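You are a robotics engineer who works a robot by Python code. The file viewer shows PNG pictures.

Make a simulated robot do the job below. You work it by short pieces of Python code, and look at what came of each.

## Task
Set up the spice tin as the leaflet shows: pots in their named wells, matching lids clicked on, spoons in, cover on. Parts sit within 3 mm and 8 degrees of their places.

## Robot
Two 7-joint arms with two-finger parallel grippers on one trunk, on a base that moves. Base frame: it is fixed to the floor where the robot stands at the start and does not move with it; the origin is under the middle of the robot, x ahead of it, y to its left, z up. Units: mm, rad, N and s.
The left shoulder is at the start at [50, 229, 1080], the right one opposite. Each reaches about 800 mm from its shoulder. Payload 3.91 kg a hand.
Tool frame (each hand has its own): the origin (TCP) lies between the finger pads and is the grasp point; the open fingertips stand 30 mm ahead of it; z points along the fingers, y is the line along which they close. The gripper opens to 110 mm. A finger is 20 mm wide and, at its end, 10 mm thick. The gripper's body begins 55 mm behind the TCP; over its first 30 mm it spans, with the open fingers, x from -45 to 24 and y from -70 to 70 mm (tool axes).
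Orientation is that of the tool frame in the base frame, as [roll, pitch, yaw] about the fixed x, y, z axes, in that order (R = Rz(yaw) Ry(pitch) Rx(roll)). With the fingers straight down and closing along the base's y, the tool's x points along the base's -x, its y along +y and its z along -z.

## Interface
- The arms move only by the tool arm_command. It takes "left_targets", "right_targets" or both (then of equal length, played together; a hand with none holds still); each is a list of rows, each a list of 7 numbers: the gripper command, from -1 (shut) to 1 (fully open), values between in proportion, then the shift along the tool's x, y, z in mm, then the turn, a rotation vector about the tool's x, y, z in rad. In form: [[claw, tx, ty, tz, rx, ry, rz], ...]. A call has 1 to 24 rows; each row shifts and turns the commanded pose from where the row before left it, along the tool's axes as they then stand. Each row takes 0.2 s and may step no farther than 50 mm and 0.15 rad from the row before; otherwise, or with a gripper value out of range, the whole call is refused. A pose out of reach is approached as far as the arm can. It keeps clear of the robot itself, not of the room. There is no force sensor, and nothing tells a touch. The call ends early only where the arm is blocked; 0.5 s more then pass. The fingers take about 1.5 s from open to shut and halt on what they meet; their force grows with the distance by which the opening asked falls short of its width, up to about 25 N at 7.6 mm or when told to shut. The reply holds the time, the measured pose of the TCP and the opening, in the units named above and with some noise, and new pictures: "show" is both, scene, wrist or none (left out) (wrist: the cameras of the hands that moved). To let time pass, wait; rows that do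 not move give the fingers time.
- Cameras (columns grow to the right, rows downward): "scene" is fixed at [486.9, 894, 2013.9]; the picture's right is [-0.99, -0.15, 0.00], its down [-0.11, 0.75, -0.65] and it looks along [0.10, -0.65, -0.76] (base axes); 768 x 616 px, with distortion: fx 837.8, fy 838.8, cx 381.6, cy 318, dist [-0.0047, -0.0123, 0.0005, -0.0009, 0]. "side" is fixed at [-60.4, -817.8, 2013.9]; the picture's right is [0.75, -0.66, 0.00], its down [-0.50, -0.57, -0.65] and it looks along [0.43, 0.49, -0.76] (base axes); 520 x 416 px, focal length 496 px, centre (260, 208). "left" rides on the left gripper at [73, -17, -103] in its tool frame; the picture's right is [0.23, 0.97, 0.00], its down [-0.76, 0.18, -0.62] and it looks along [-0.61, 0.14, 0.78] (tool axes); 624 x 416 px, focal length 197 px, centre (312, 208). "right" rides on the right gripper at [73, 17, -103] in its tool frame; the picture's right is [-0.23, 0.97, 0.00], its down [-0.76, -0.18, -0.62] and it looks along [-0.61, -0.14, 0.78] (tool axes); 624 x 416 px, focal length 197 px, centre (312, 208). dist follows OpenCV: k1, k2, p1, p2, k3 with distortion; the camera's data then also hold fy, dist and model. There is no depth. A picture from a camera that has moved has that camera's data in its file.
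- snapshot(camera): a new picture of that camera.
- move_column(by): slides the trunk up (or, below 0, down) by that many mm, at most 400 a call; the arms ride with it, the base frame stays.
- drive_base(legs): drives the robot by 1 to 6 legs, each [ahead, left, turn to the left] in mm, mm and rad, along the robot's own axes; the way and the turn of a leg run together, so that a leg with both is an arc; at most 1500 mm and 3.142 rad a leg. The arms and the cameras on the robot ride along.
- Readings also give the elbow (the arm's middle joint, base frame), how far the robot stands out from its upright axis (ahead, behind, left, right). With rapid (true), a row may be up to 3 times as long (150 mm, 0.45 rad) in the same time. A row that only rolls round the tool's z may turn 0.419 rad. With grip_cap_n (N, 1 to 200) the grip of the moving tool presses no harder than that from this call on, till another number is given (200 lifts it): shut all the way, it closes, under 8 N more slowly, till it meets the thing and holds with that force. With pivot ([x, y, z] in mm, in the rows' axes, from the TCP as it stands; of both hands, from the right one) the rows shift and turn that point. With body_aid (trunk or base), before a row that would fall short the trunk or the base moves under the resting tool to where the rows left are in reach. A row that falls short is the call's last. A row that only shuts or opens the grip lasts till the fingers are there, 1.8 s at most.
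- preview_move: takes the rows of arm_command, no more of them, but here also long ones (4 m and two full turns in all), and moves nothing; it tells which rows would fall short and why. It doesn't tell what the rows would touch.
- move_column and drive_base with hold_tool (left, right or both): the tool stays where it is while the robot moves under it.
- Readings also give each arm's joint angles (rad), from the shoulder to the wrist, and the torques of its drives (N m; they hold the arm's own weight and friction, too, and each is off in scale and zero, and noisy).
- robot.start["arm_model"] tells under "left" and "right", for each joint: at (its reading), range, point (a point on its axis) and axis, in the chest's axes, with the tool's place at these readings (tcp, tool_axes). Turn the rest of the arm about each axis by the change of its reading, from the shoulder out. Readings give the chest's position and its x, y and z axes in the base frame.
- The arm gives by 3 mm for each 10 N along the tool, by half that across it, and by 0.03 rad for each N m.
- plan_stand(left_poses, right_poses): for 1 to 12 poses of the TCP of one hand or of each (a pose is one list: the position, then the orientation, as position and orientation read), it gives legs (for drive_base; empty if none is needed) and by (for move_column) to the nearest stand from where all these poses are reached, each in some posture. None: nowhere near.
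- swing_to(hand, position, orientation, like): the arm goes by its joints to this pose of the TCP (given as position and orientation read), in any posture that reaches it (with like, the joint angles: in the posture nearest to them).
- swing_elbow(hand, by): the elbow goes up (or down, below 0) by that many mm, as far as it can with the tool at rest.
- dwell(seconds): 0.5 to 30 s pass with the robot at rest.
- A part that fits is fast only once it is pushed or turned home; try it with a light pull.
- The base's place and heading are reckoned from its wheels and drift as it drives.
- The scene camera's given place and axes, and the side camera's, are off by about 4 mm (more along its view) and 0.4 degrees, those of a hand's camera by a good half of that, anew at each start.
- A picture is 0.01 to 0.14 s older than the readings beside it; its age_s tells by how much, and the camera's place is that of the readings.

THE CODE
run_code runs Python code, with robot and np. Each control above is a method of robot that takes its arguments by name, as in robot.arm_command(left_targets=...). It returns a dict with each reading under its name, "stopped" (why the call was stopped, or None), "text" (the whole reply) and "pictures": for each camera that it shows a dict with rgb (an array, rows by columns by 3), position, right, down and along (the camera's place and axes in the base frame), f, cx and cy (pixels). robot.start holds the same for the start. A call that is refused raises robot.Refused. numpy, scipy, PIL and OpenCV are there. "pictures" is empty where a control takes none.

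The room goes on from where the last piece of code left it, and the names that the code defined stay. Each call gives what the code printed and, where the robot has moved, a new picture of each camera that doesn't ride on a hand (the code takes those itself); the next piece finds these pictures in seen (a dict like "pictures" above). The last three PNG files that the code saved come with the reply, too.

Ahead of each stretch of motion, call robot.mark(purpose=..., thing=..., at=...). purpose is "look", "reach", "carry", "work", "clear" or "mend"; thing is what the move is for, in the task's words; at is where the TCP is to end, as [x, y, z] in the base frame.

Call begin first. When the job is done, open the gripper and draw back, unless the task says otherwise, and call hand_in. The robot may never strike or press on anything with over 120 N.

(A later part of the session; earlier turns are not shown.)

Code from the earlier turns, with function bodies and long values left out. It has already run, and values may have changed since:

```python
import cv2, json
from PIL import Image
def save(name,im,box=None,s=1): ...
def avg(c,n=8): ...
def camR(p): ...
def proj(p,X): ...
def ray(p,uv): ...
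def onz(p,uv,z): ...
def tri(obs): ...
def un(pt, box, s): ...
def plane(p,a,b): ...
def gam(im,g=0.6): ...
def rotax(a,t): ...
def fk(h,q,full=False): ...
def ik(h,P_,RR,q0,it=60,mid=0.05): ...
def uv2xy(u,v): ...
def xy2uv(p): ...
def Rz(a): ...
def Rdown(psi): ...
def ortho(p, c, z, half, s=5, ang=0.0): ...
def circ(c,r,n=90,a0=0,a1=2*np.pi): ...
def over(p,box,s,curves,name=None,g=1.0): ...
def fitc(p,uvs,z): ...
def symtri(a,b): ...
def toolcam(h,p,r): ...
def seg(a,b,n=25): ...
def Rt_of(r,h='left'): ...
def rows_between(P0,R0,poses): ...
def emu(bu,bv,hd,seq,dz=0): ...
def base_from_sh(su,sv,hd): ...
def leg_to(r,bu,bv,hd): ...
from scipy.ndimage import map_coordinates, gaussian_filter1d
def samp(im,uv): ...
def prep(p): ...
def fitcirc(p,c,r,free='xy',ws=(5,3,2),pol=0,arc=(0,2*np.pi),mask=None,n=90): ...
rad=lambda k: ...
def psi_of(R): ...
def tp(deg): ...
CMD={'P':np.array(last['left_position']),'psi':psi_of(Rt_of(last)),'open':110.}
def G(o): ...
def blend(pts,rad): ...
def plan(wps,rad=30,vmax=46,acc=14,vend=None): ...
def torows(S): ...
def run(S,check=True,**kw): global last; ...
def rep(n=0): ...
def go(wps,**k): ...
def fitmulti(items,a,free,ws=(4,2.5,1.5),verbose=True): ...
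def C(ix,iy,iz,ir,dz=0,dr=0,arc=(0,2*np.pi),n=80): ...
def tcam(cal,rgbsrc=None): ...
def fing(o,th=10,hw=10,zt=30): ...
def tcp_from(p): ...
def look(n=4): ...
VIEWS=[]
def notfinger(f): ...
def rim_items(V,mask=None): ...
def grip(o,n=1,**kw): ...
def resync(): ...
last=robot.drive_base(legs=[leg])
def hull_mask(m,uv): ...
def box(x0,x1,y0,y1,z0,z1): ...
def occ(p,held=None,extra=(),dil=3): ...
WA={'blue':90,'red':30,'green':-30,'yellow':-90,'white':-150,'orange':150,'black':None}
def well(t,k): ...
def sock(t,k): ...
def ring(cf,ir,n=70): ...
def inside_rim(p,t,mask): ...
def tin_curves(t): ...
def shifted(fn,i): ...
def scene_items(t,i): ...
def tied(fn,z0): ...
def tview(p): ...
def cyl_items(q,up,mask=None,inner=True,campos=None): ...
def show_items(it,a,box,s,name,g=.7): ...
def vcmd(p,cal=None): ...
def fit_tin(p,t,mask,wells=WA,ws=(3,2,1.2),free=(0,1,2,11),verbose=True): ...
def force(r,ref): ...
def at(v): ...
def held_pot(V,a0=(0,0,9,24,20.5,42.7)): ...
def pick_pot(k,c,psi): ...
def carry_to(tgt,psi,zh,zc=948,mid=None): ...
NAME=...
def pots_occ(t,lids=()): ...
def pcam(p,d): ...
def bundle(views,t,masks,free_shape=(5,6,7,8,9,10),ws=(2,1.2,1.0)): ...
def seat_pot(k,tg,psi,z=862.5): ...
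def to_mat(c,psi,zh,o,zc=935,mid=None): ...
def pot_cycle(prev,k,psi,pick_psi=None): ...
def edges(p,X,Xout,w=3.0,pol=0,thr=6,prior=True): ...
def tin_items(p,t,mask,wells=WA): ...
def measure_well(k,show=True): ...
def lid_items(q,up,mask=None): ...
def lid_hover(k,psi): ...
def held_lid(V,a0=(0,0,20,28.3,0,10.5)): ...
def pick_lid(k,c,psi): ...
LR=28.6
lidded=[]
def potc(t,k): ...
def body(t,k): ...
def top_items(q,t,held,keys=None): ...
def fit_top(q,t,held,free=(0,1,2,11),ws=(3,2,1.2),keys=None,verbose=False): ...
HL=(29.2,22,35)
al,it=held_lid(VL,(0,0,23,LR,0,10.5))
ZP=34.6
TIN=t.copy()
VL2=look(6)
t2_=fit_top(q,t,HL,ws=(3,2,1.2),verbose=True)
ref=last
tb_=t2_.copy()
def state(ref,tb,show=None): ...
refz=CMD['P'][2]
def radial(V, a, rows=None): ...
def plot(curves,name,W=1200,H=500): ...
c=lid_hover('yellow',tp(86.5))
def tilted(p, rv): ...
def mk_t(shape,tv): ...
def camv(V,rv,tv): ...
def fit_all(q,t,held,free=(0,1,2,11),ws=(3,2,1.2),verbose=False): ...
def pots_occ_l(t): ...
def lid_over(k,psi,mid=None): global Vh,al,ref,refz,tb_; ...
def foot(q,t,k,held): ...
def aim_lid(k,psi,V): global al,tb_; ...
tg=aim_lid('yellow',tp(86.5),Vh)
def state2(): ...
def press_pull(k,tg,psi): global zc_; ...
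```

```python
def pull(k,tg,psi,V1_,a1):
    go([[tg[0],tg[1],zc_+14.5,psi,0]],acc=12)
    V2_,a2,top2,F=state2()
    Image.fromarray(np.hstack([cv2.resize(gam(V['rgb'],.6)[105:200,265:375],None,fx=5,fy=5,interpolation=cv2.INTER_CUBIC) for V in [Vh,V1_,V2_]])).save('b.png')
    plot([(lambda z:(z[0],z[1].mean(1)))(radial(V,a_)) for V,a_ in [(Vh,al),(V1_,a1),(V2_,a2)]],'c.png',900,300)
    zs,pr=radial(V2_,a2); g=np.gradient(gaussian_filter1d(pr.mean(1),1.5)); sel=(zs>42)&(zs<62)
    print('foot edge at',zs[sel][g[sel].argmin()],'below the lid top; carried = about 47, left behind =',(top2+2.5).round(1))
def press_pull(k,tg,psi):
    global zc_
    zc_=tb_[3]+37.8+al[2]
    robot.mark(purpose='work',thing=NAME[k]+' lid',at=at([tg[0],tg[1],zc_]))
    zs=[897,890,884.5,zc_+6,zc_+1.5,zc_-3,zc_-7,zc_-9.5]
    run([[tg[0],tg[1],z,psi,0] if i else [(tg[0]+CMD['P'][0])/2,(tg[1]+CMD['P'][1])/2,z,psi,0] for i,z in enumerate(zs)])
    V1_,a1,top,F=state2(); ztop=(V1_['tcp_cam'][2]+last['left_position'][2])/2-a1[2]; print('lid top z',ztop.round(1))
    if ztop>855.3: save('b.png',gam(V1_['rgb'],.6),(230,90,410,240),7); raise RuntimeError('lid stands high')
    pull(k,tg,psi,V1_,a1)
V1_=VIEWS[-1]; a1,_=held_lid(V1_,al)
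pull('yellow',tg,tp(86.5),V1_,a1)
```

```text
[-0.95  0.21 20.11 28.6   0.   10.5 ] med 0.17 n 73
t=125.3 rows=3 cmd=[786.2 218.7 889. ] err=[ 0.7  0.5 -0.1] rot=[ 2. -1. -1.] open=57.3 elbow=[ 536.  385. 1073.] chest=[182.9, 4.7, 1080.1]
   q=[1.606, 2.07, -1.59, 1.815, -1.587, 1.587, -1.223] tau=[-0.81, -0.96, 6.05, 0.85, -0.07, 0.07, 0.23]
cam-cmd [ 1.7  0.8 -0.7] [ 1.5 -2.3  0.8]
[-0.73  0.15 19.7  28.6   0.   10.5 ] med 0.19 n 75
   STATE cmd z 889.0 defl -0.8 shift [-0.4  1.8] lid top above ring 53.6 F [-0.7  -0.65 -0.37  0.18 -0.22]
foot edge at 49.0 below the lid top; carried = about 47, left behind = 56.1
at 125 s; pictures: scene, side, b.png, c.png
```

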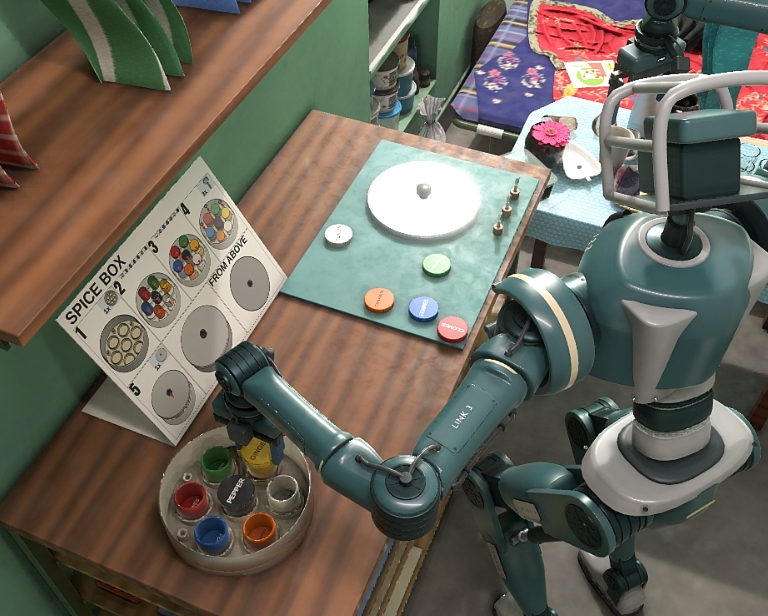

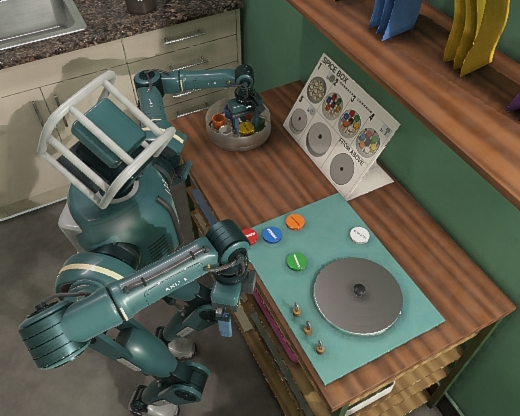

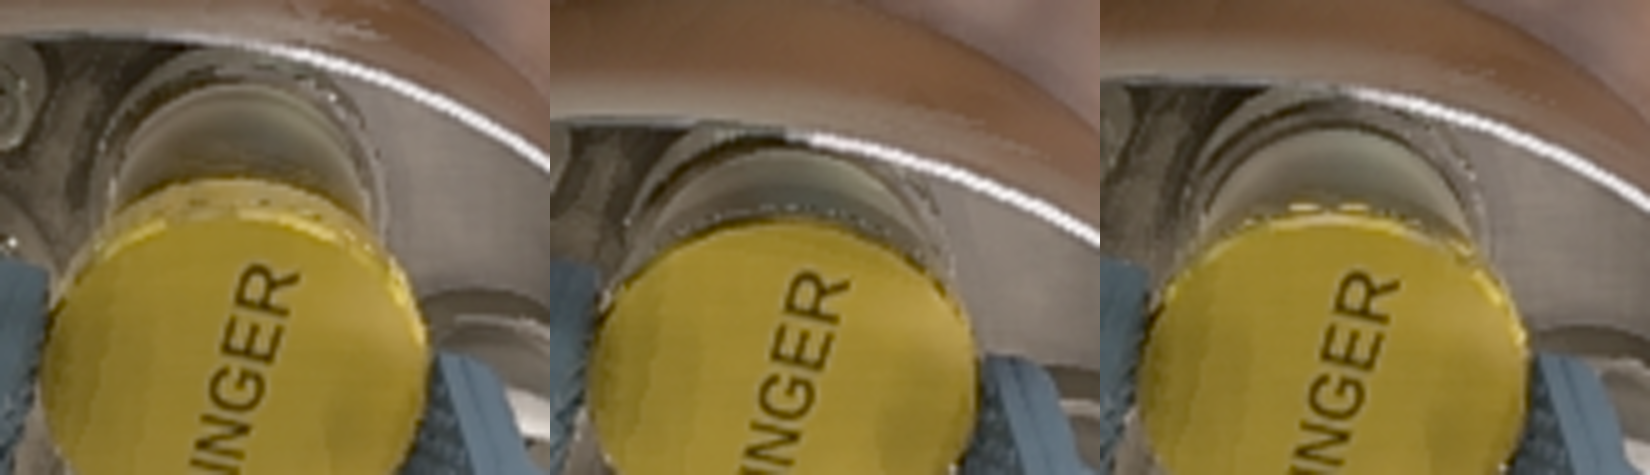

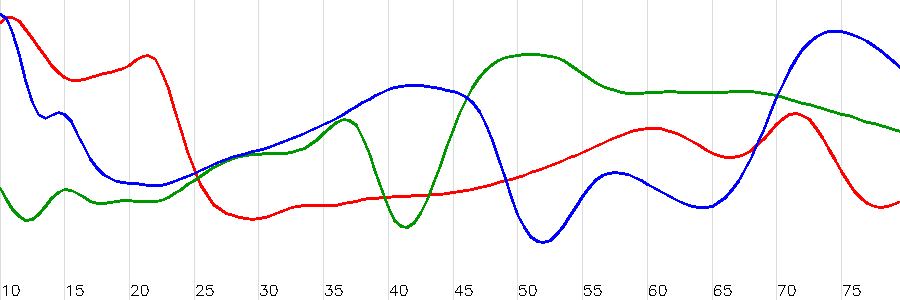

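```python
def set_down(k,tg,psi):
    run([[tg[0],tg[1],zc_+d,psi,0] for d in (10,4.5,-.5,-4)])
    F=force(last,ref); print('set down: z',last['left_position'][2],'contact was',round(zc_,1),F)
    if last['left_position'][2]>zc_+2: raise RuntimeError('pot not down')
    robot.mark(purpose='clear',thing=NAME[k]+' lid',at=at([*CMD['P'][:2],915])); grip(63.5); lidded.append(k)
def lid_over(k,psi,mid=None):
    global refz,ref,Vh
    w=well(TIN,k)-Rdown(psi)@np.array([-1.,.3,0]); robot.mark(purpose='carry',thing=NAME[k]+' lid',at=at([w[0],w[1],875]))
    carry_to(w,psi,903,zc=922,mid=mid)
    Vh=look(6); ref=last; refz=CMD['P'][2]
    tg=aim_lid(k,psi,Vh)
    if np.linalg.norm((tg-CMD['P'])[:2])>4.5: raise RuntimeError('pot not where expected')
    return tg
set_down('yellow',tg,tp(86.5))
c=lid_hover('red',tp(26.5))
```

```text
t=126.5 rows=4 cmd=[786.2 218.7 870.5] err=[ 0.5 -0.2  2.6] rot=[ 2. -3. -1.] open=57.3 elbow=[ 538.  387. 1076.] chest=[182.4, 4.6, 1080.3]
   q=[1.593, 2.068, -1.635, 1.812, -1.595, 1.529, -1.225] tau=[-1.32, -0.33, 5.05, 1.14, 0.0, -0.05, 0.24]
set down: z 873.1 contact was 874.5 [0.15 0.18 3.08 0.06 0.06]
t=127.1 rows=1 cmd=[786.2 218.7 870.5] err=[ 0.3 -0.1  0.3] rot=[ 2. -3. -1.] open=63.2 elbow=[ 536.  385. 1077.] chest=[182.7, 4.7, 1080.1]
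   q=[1.593, 2.068, -1.641, 1.813, -1.597, 1.524, -1.223] tau=[-0.46, -0.34, 6.02, 0.9, -0.05, 0.03, 0.16]
t=130.8 rows=15 cmd=[ 506.2 -119.1  868. ] err=[ 0.7  0.5 -0.6] rot=[-1. -5.  1.] open=69.7 elbow=[ 705.  106. 1070.] chest=[183.5, 5.5, 1083.4]
   q=[1.51, 0.965, -1.618, 2.421, -1.67, 1.536, -0.559] tau=[8.43, -0.17, 4.7, 1.42, -0.12, -0.01, 0.21]
cam-cmd [ 1.2  1.6 -2.1] [-0.4 -3.5  2.3]
[ 505.55 -117.4   819.5    28.3     0.     10.5 ] med 0.23 n 100
[ 505.8  -117.37  818.88   28.3     0.     10.5 ] med 0.16 n 100
at 131 s; pictures: scene, side, c.png
```

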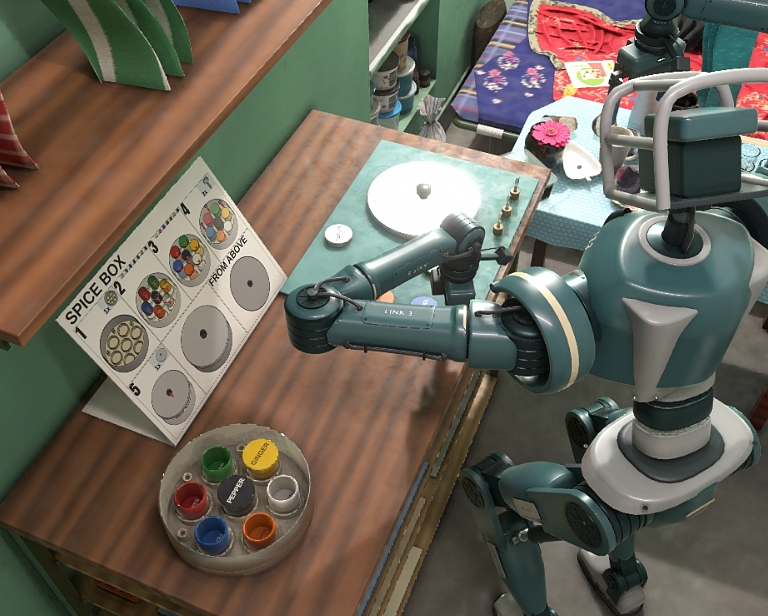

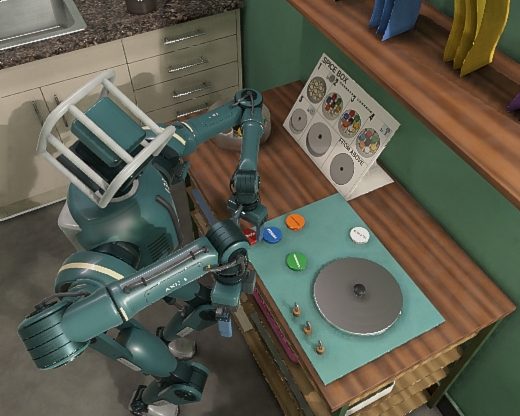

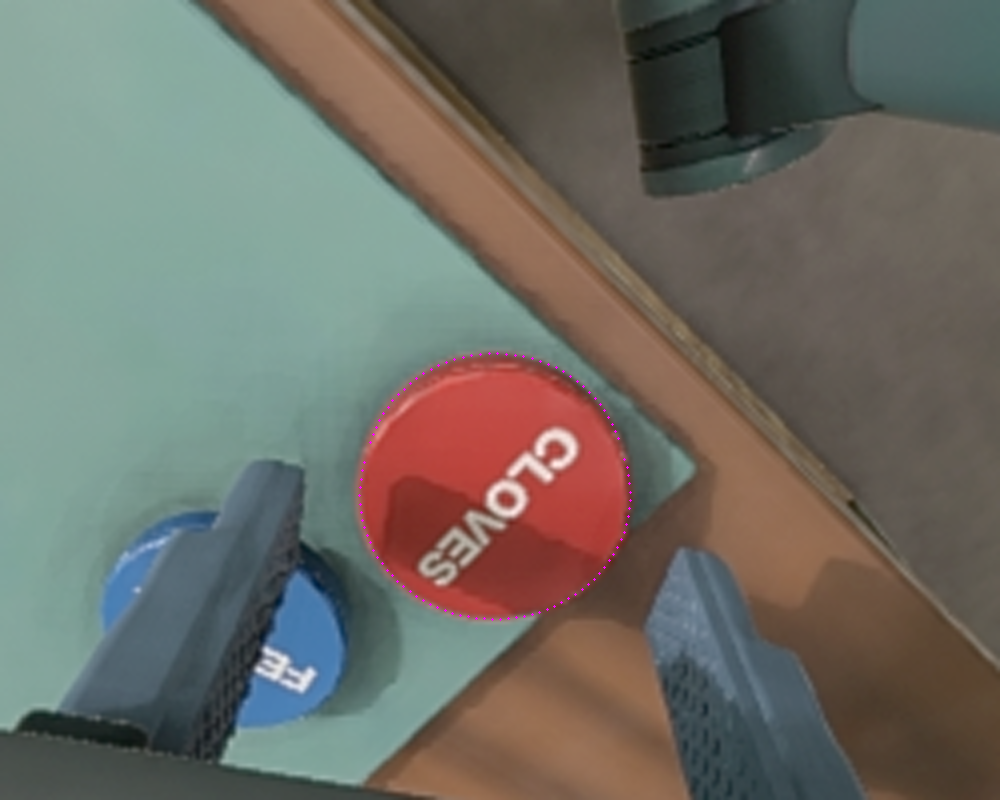

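```python
c[2]=820.0
pick_lid('red',c,tp(26.5))
tg=lid_over('red',tp(26.5),mid=[740,-10])
press_pull('red',tg,tp(26.5))
```

```text
t=131.8 rows=3 cmd=[ 505.8 -117.4  839.7] err=[ 2.7  0.7 -0.4] rot=[-0. -5.  1.] open=66.9 elbow=[ 705.  109. 1054.] chest=[183.5, 5.5, 1083.4]
   q=[1.442, 0.967, -1.665, 2.409, -1.772, 1.496, -0.562] tau=[9.03, -0.1, 4.71, 1.96, -0.09, 0.03, 0.24]
force [ 1.36 -0.3  -1.02  0.01  0.21]
cam-cmd [ 1.7  1.1 -1.4] [-0.6 -3.6  1.5]
[ 0.68  0.05 21.35 28.3   0.   10.5 ] med 0.21 n 92
t=132.9 rows=1 cmd=[ 505.8 -117.4  839.7] err=[ 2.6  0.5 -0.3] rot=[-1. -5.  1.] open=57.0 elbow=[ 706.  108. 1057.] chest=[183.5, 5.4, 1083.4]
   q=[1.443, 0.965, -1.665, 2.409, -1.772, 1.496, -0.562] tau=[8.55, 0.5, 4.64, 1.74, -0.09, 0.03, 0.18]
t=136.9 rows=18 cmd=[877.9 304.1 903. ] err=[-0.9  1.2  2.4] rot=[ 4.  1. -2.] open=57.0 elbow=[ 581.  356. 1078.] chest=[182.9, 5.0, 1080.3]
   q=[1.592, 1.894, -1.529, 1.225, -1.6, 1.628, -2.686] tau=[0.26, 0.14, 5.42, 0.8, 0.03, 0.0, 0.15]
cam-cmd [2.3 0.9 1.6] [ 4.   2.1 -0.6]
[-0.11  0.34 22.51 28.6   0.   10.5 ] med 0.09 n 75
[809.51 288.54  -0.31 814.42  71.88  27.61 862.42 115.3   97.2  819.82   5.61  -0.24] med 0.32 n 394
[878.4  303.34 811.18  24.  ] med 0.28 n 60
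foot-lattice [-1.3 -0.6]
tin [809.513 288.543  -0.308 814.178] delta [  1.4  -0.7 -88.8]
t=138.7 rows=8 cmd=[879.3 303.3 865. ] err=[1.8 1.  9.9] rot=[ 1. -6.  3.] open=57.0 elbow=[ 584.  353. 1076.] chest=[182.2, 4.9, 1081.1]
   q=[1.634, 1.887, -1.667, 1.211, -1.578, 1.529, -2.69] tau=[-1.38, -1.29, 0.95, 0.65, 0.1, -0.25, 0.13]
cam-cmd [1.4 2.2 9. ] [ 1.6 -3.1  2.3]
[ 0.02  0.39 22.25 28.6   0.   10.5 ] med 0.15 n 72
   STATE cmd z 865.0 defl 7.1 shift [-0.8  0.4] lid top above ring 35.7 F [-3.12 -1.99 16.21  0.26 -0.33]
lid top z 852.2
t=139.8 rows=3 cmd=[879.3 303.3 889. ] err=[0.8 0.9 1.2] rot=[2. 0. 2.] open=57.0 elbow=[ 585.  356. 1074.] chest=[183.2, 5.6, 1081.6]
   q=[1.621, 1.887, -1.597, 1.215, -1.595, 1.587, -2.69] tau=[0.43, -1.29, 5.74, 0.64, -0.09, 0.1, 0.11]
cam-cmd [1.  1.6 0.6] [0.3 2.9 3. ]
[ 0.01  0.34 22.11 28.6   0.   10.5 ] med 0.17 n 67
   STATE cmd z 889.0 defl -0.5 shift [-0.8  0. ] lid top above ring 52.2 F [-1.7  -1.08 -1.53  0.17 -0.45]
foot edge at 50.0 below the lid top; carried = about 47, left behind = 54.7
at 140 s; pictures: scene, side, a.png, b.png, c.png
```

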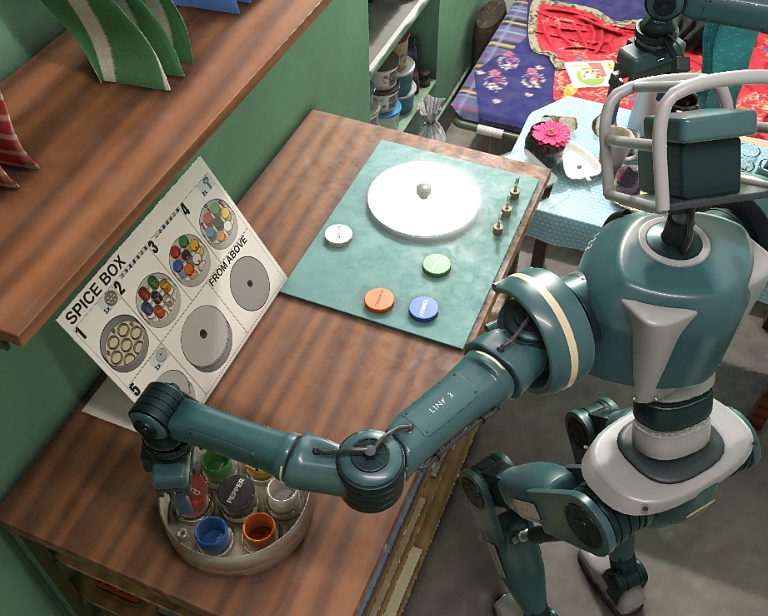

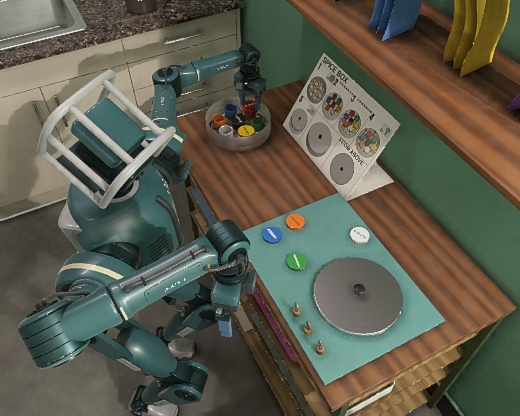

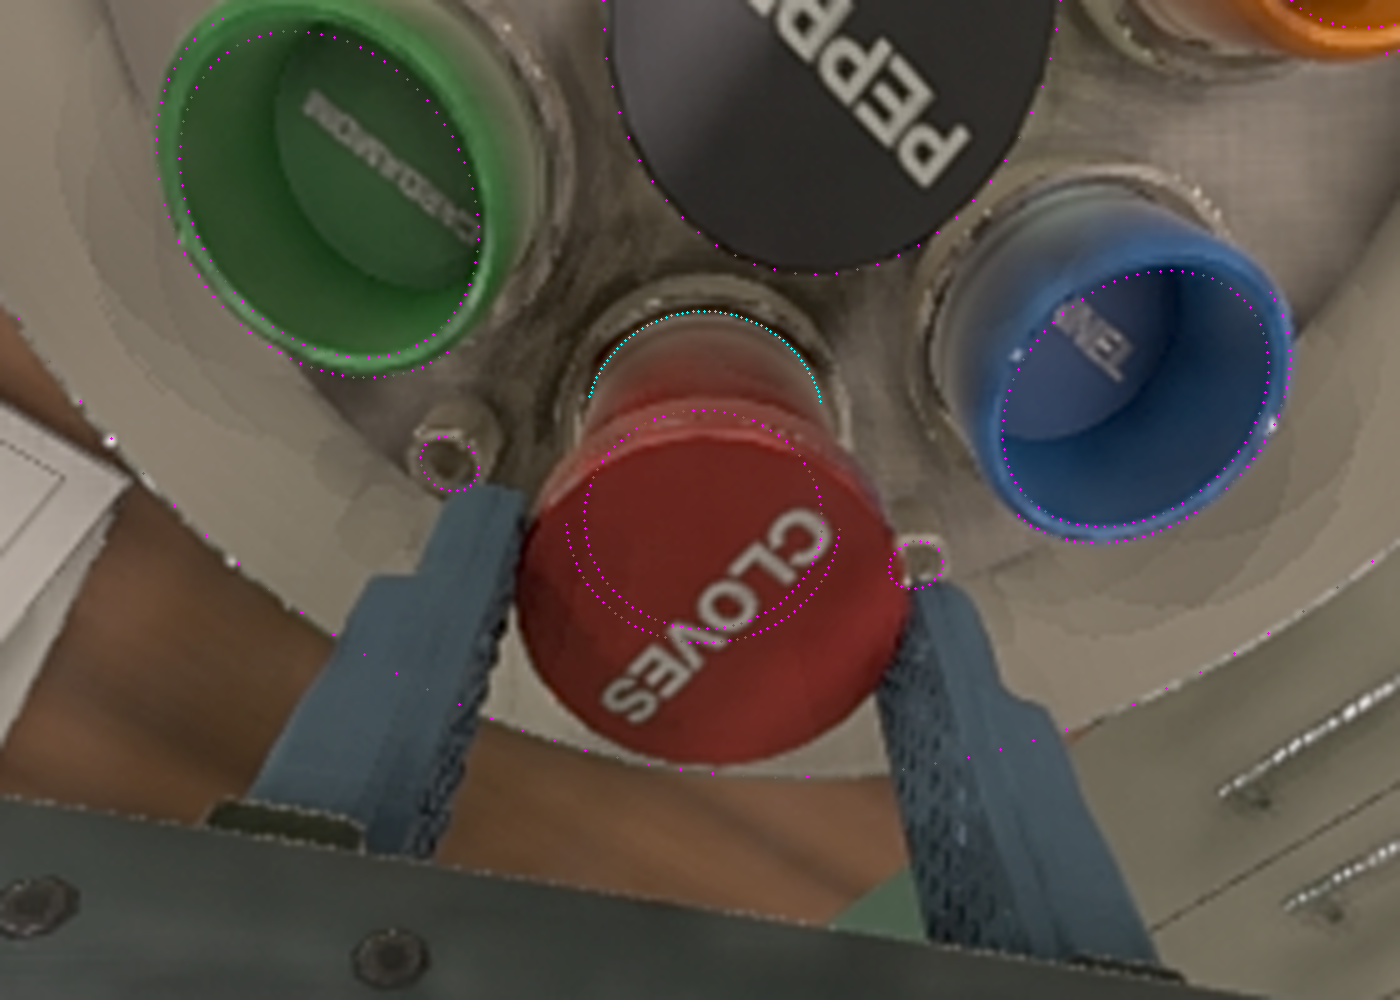

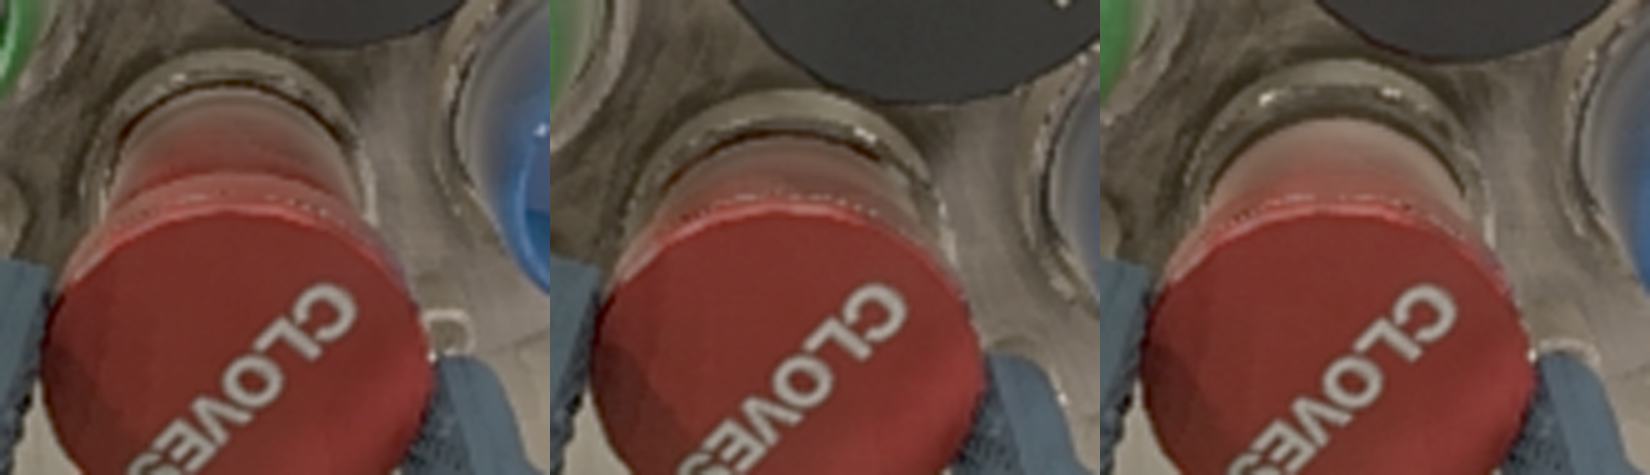

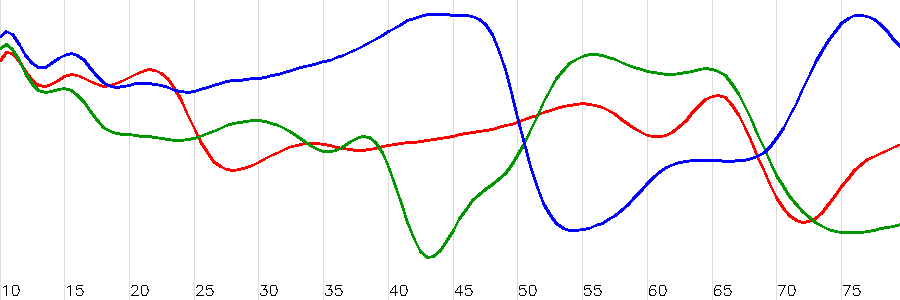

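```python
set_down('red',tg,tp(26.5))
c=lid_hover('white',tp(26.5)); c[2]=max(c[2],820.0)
pick_lid('white',c,tp(26.5))
tg=lid_over('white',tp(26.5))
press_pull('white',tg,tp(26.5))
```

```text
t=140.8 rows=4 cmd=[879.3 303.3 870.5] err=[1.7 1.  3.1] rot=[ 2. -1.  2.] open=57.0 elbow=[ 586.  354. 1077.] chest=[184.6, 5.8, 1081.1]
   q=[1.611, 1.885, -1.651, 1.213, -1.571, 1.525, -2.688] tau=[-0.59, -0.55, 3.85, 1.31, 0.12, -0.08, 0.23]
set down: z 873.6 contact was 874.5 [-1.31  0.72  5.79 -0.11 -0.12]
t=141.6 rows=1 cmd=[879.3 303.3 870.5] err=[ 0.7 -0.  -1.3] rot=[ 2. -1.  2.] open=63.2 elbow=[ 583.  352. 1078.] chest=[182.9, 4.9, 1080.4]
   q=[1.609, 1.887, -1.656, 1.216, -1.567, 1.518, -2.686] tau=[0.66, -1.06, 5.69, 0.67, -0.08, 0.07, 0.2]
t=146.0 rows=19 cmd=[ 759.4 -337.5  868. ] err=[2.3 0.6 0.6] rot=[-3. -1.  4.] open=70.0 elbow=[ 659.  -51. 1071.] chest=[182.9, 5.0, 1080.4]
   q=[1.531, 0.426, -1.569, 0.815, -1.587, 1.534, -1.625] tau=[17.24, 0.58, 4.43, 1.05, -0.08, -0.01, 0.23]
cam-cmd [2.  1.  0.5] [-2.   1.3  5.3]
[ 759.41 -338.01  819.5    28.3     0.     10.5 ] med 0.24 n 100
[ 759.61 -337.91  818.87   28.3     0.     10.5 ] med 0.13 n 100
t=147.1 rows=3 cmd=[ 759.6 -337.9  839.7] err=[2.9 0.7 0.3] rot=[-3. -1.  4.] open=70.0 elbow=[ 657.  -57. 1058.] chest=[182.9, 4.9, 1080.4]
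   q=[1.485, 0.415, -1.578, 0.792, -1.599, 1.485, -1.634] tau=[17.19, 0.01, 4.19, 0.38, -0.08, 0.04, 0.13]
force [-1.49 -0.18  0.59 -0.   -0.31]
cam-cmd [3.6 1.2 0.6] [-1.1  1.   5.3]
[-0.24  0.15 21.19 28.3   0.   10.5 ] med 0.17 n 96
t=148.0 rows=1 cmd=[ 759.6 -337.9  839.7] err=[3.4 0.6 0.2] rot=[-2. -3.  4.] open=57.1 elbow=[ 657.  -57. 1058.] chest=[182.9, 4.9, 1080.4]
   q=[1.485, 0.414, -1.578, 0.789, -1.599, 1.485, -1.635] tau=[17.13, 0.18, 4.25, 0.96, -0.08, 0.02, 0.2]
t=152.0 rows=18 cmd=[737.5 273.3 903. ] err=[1.2 0.8 1.5] rot=[4. 1. 3.] open=57.1 elbow=[ 469.  407. 1063.] chest=[184.5, 5.3, 1081.7]
   q=[1.663, 2.297, -1.555, 1.925, -1.602, 1.674, -2.388] tau=[-3.38, -1.49, 5.69, 0.71, -0.11, 0.0, 0.18]
cam-cmd [ 1.2  2.5 -0.1] [1.3 1.9 2.9]
[-0.6   0.17 22.04 28.6   0.   10.5 ] med 0.23 n 75
[809.24 288.13  -0.31 814.42  71.88  27.61 862.42 115.3   97.2  819.82   5.61   0.51] med 0.21 n 98
[737.67 271.98 811.93  24.  ] med 0.27 n 60
foot-lattice [-1.3 -0.8]
tin [809.237 288.129  -0.308 814.93 ] delta [  0.6  -1.2 -88.1]
t=153.7 rows=8 cmd=[738.1 272.1 865.3] err=[-0.4 -1.3  9.7] rot=[ 4. -7.  5.] open=56.9 elbow=[ 471.  407. 1059.] chest=[181.4, 4.0, 1085.0]
   q=[1.689, 2.297, -1.669, 1.923, -1.653, 1.588, -2.384] tau=[-4.48, -1.96, 0.26, 0.64, 0.01, -0.64, 0.11]
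cam-cmd [1.9 1.  9.5] [ 3.3 -4.3  2.8]
[-0.44  0.19 22.01 28.6   0.   10.5 ] med 0.21 n 68
   STATE cmd z 865.3 defl 8.5 shift [0.2 1.2] lid top above ring 36.8 F [-3.56 -0.52 19.36 -0.04 -0.04]
lid top z 852.9
t=154.7 rows=3 cmd=[738.1 272.1 889.3] err=[ 0.7 -0.8  1.3] rot=[ 3. -0.  3.] open=57.0 elbow=[ 471.  409. 1058.] chest=[182.5, 5.8, 1082.9]
   q=[1.689, 2.295, -1.609, 1.929, -1.628, 1.644, -2.381] tau=[-2.76, -0.94, 6.12, 1.32, -0.1, 0.11, 0.13]
cam-cmd [ 0.4 -1.3  0.8] [1.  1.9 3. ]
[-0.2   0.09 21.5  28.6   0.   10.5 ] med 0.2 n 72
   STATE cmd z 889.3 defl -0.5 shift [-0.2  1.5] lid top above ring 52.4 F [ 1.15  1.92 -1.8  -0.3   0.12]
foot edge at 50.0 below the lid top; carried = about 47, left behind = 54.9
at 155 s; pictures: scene, side, a.png, b.png, c.png
```

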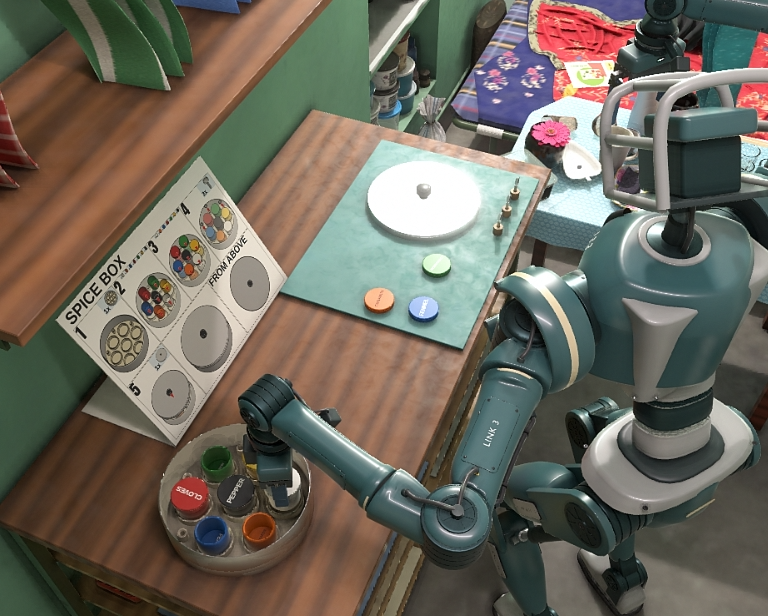

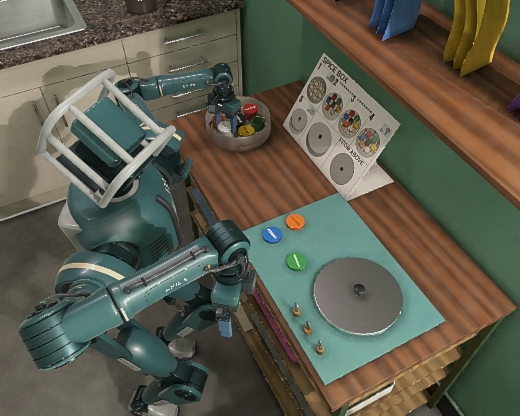

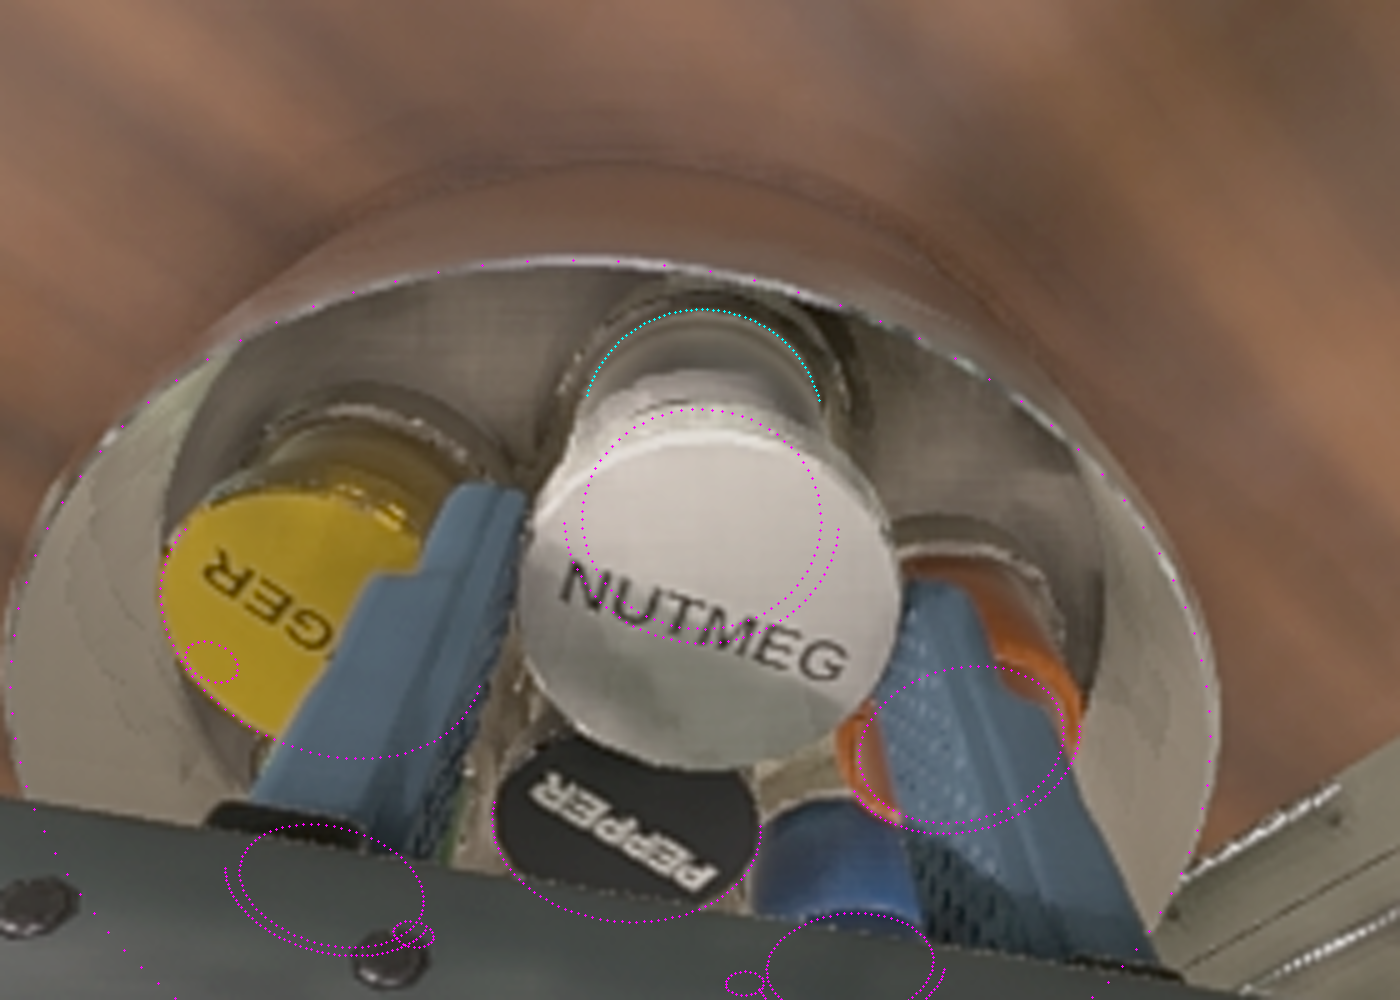

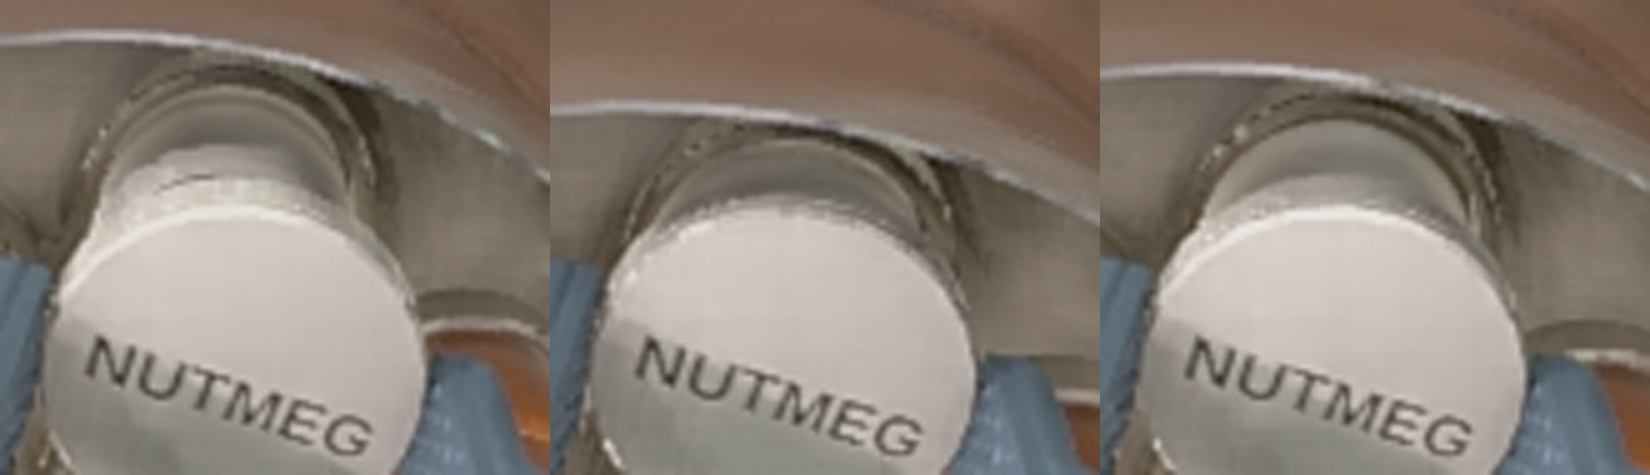

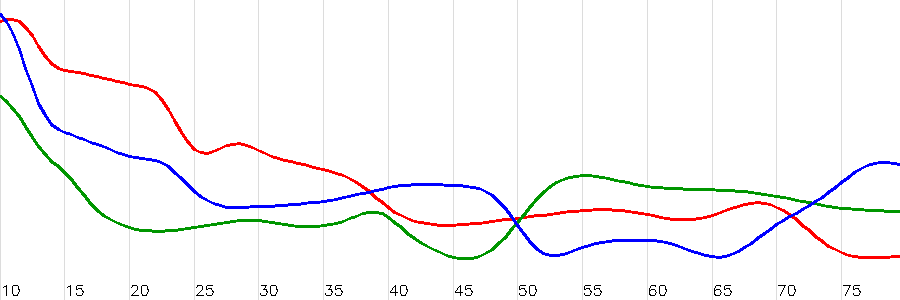

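```python
set_down('white',tg,tp(26.5))
c=lid_hover('blue',tp(86.5)); c[2]=max(c[2],820.0)
pick_lid('blue',c,tp(86.5))
tg=lid_over('blue',tp(86.5),mid=[745,20])
press_pull('blue',tg,tp(86.5))
```

```text
t=155.7 rows=4 cmd=[738.1 272.1 870.8] err=[-0.8 -0.3  4.7] rot=[ 5. -4.  3.] open=57.0 elbow=[ 471.  410. 1059.] chest=[183.1, 5.3, 1083.0]
   q=[1.686, 2.297, -1.662, 1.925, -1.649, 1.592, -2.384] tau=[-3.82, -1.28, 3.51, 1.43, -0.01, -0.37, 0.23]
set down: z 875.5 contact was 874.8 [-1.06  1.79  7.9  -0.37  0.17]
t=156.4 rows=1 cmd=[738.1 272.1 870.8] err=[ 0.1 -0.1  0.5] rot=[ 5. -4.  3.] open=63.9 elbow=[ 470.  408. 1058.] chest=[183.2, 5.1, 1083.8]
   q=[1.686, 2.3, -1.672, 1.929, -1.653, 1.581, -2.382] tau=[-2.44, -1.68, 6.09, 1.09, 0.0, 0.11, 0.17]
t=159.7 rows=15 cmd=[ 565.5 -164.1  868. ] err=[0.4 0.6 0.5] rot=[ 6. -6.  1.] open=69.3 elbow=[ 707.  100. 1075.] chest=[183.6, 4.7, 1080.4]
   q=[1.553, 0.951, -1.628, 2.166, -1.621, 1.522, 0.25] tau=[9.85, 0.57, 5.57, 1.02, -0.1, -0.07, 0.13]
cam-cmd [0.6 1.9 0.5] [ 4.  -3.5  3.1]
[ 563.55 -161.21  819.5    28.3     0.     10.5 ] med 0.75 n 100
[ 563.96 -160.26  817.6    28.3     0.     10.5 ] med 0.23 n 100
t=160.8 rows=3 cmd=[ 564.  -160.3  839.7] err=[-0.1  1.4  0.4] rot=[ 4. -5.  1.] open=65.6 elbow=[ 704.  103. 1065.] chest=[183.6, 4.7, 1080.4]
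   q=[1.494, 0.958, -1.662, 2.169, -1.698, 1.471, 0.251] tau=[10.25, 0.08, 5.4, 1.56, -0.02, 0.06, 0.16]
force [ 1.41  0.66 -0.45 -0.21  0.14]
cam-cmd [ 1.9  2.4 -0.5] [ 0.4 -2.5  1.6]
[-3.15  1.08 26.08 28.3   0.   10.5 ] med 0.21 n 87
t=161.8 rows=1 cmd=[ 564.  -160.3  839.7] err=[-0.1  1.3  0.5] rot=[ 2. -2.  2.] open=56.5 elbow=[ 704.  103. 1065.] chest=[183.6, 4.7, 1080.4]
   q=[1.494, 0.958, -1.662, 2.169, -1.696, 1.473, 0.251] tau=[10.1, 0.41, 5.27, 1.33, -0.11, 0.01, 0.19]
t=165.8 rows=18 cmd=[830.4 356.7 903. ] err=[0.8 0.2 0.1] rot=[ 4. -3.  0.] open=56.5 elbow=[ 533.  388. 1069.] chest=[183.8, 5.3, 1077.8]
   q=[1.637, 2.084, -1.541, 1.342, -1.625, 1.646, -1.712] tau=[-1.63, -0.6, 5.83, 1.31, -0.04, 0.0, 0.22]
cam-cmd [ 3.5  2.1 -0.1] [ 0.9 -3.9  1.9]
[-0.3   0.36 22.99 28.6   0.   10.5 ] med 0.18 n 75
[807.27 288.16  -0.31 814.42  71.88  27.61 862.42 115.3   97.2  819.82   5.61   1.54] med 0.32 n 282
[828.84 356.1  812.96  24.  ] med 0.21 n 60
foot-lattice [-0.2 -0.6]
tin [807.273 288.158  -0.308 815.962] delta [ -1.1  -0.4 -87. ]
t=167.6 rows=8 cmd=[829.3 356.3 867.3] err=[0.4 0.1 8.9] rot=[ 4. -8.  1.] open=56.5 elbow=[ 531.  390. 1063.] chest=[183.1, 5.0, 1083.9]
   q=[1.709, 2.091, -1.669, 1.347, -1.646, 1.571, -1.709] tau=[-2.96, -2.69, 1.02, 1.69, 0.78, -0.24, 0.18]
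cam-cmd [2.3 1.2 7.8] [ 1.8 -8.5  1.6]
[-0.02  0.37 22.45 28.6   0.   10.5 ] med 0.08 n 67
   STATE cmd z 867.3 defl 9.0 shift [0.4 0.7] lid top above ring 37.8 F [-5.19 -0.06 16.82  0.41 -0.26]
lid top z 853.2
t=168.5 rows=3 cmd=[829.3 356.3 891.3] err=[-0.2  0.2  1.3] rot=[ 2. -3.  2.] open=56.5 elbow=[ 531.  388. 1068.] chest=[183.4, 5.3, 1083.4]
   q=[1.679, 2.091, -1.599, 1.353, -1.639, 1.62, -1.709] tau=[-2.41, -1.61, 5.77, 1.16, -0.03, 0.06, 0.15]
cam-cmd [2.  2.3 1.2] [-1.2 -4.   1.3]
[-0.04  0.4  22.55 28.6   0.   10.5 ] med 0.08 n 68
   STATE cmd z 891.3 defl 1.5 shift [0.3 0.1] lid top above ring 54.2 F [-1.19 -0.9   0.01  0.21 -0.27]
foot edge at 49.5 below the lid top; carried = about 47, left behind = 56.7
at 169 s; pictures: scene, side, a.png, b.png, c.png
```

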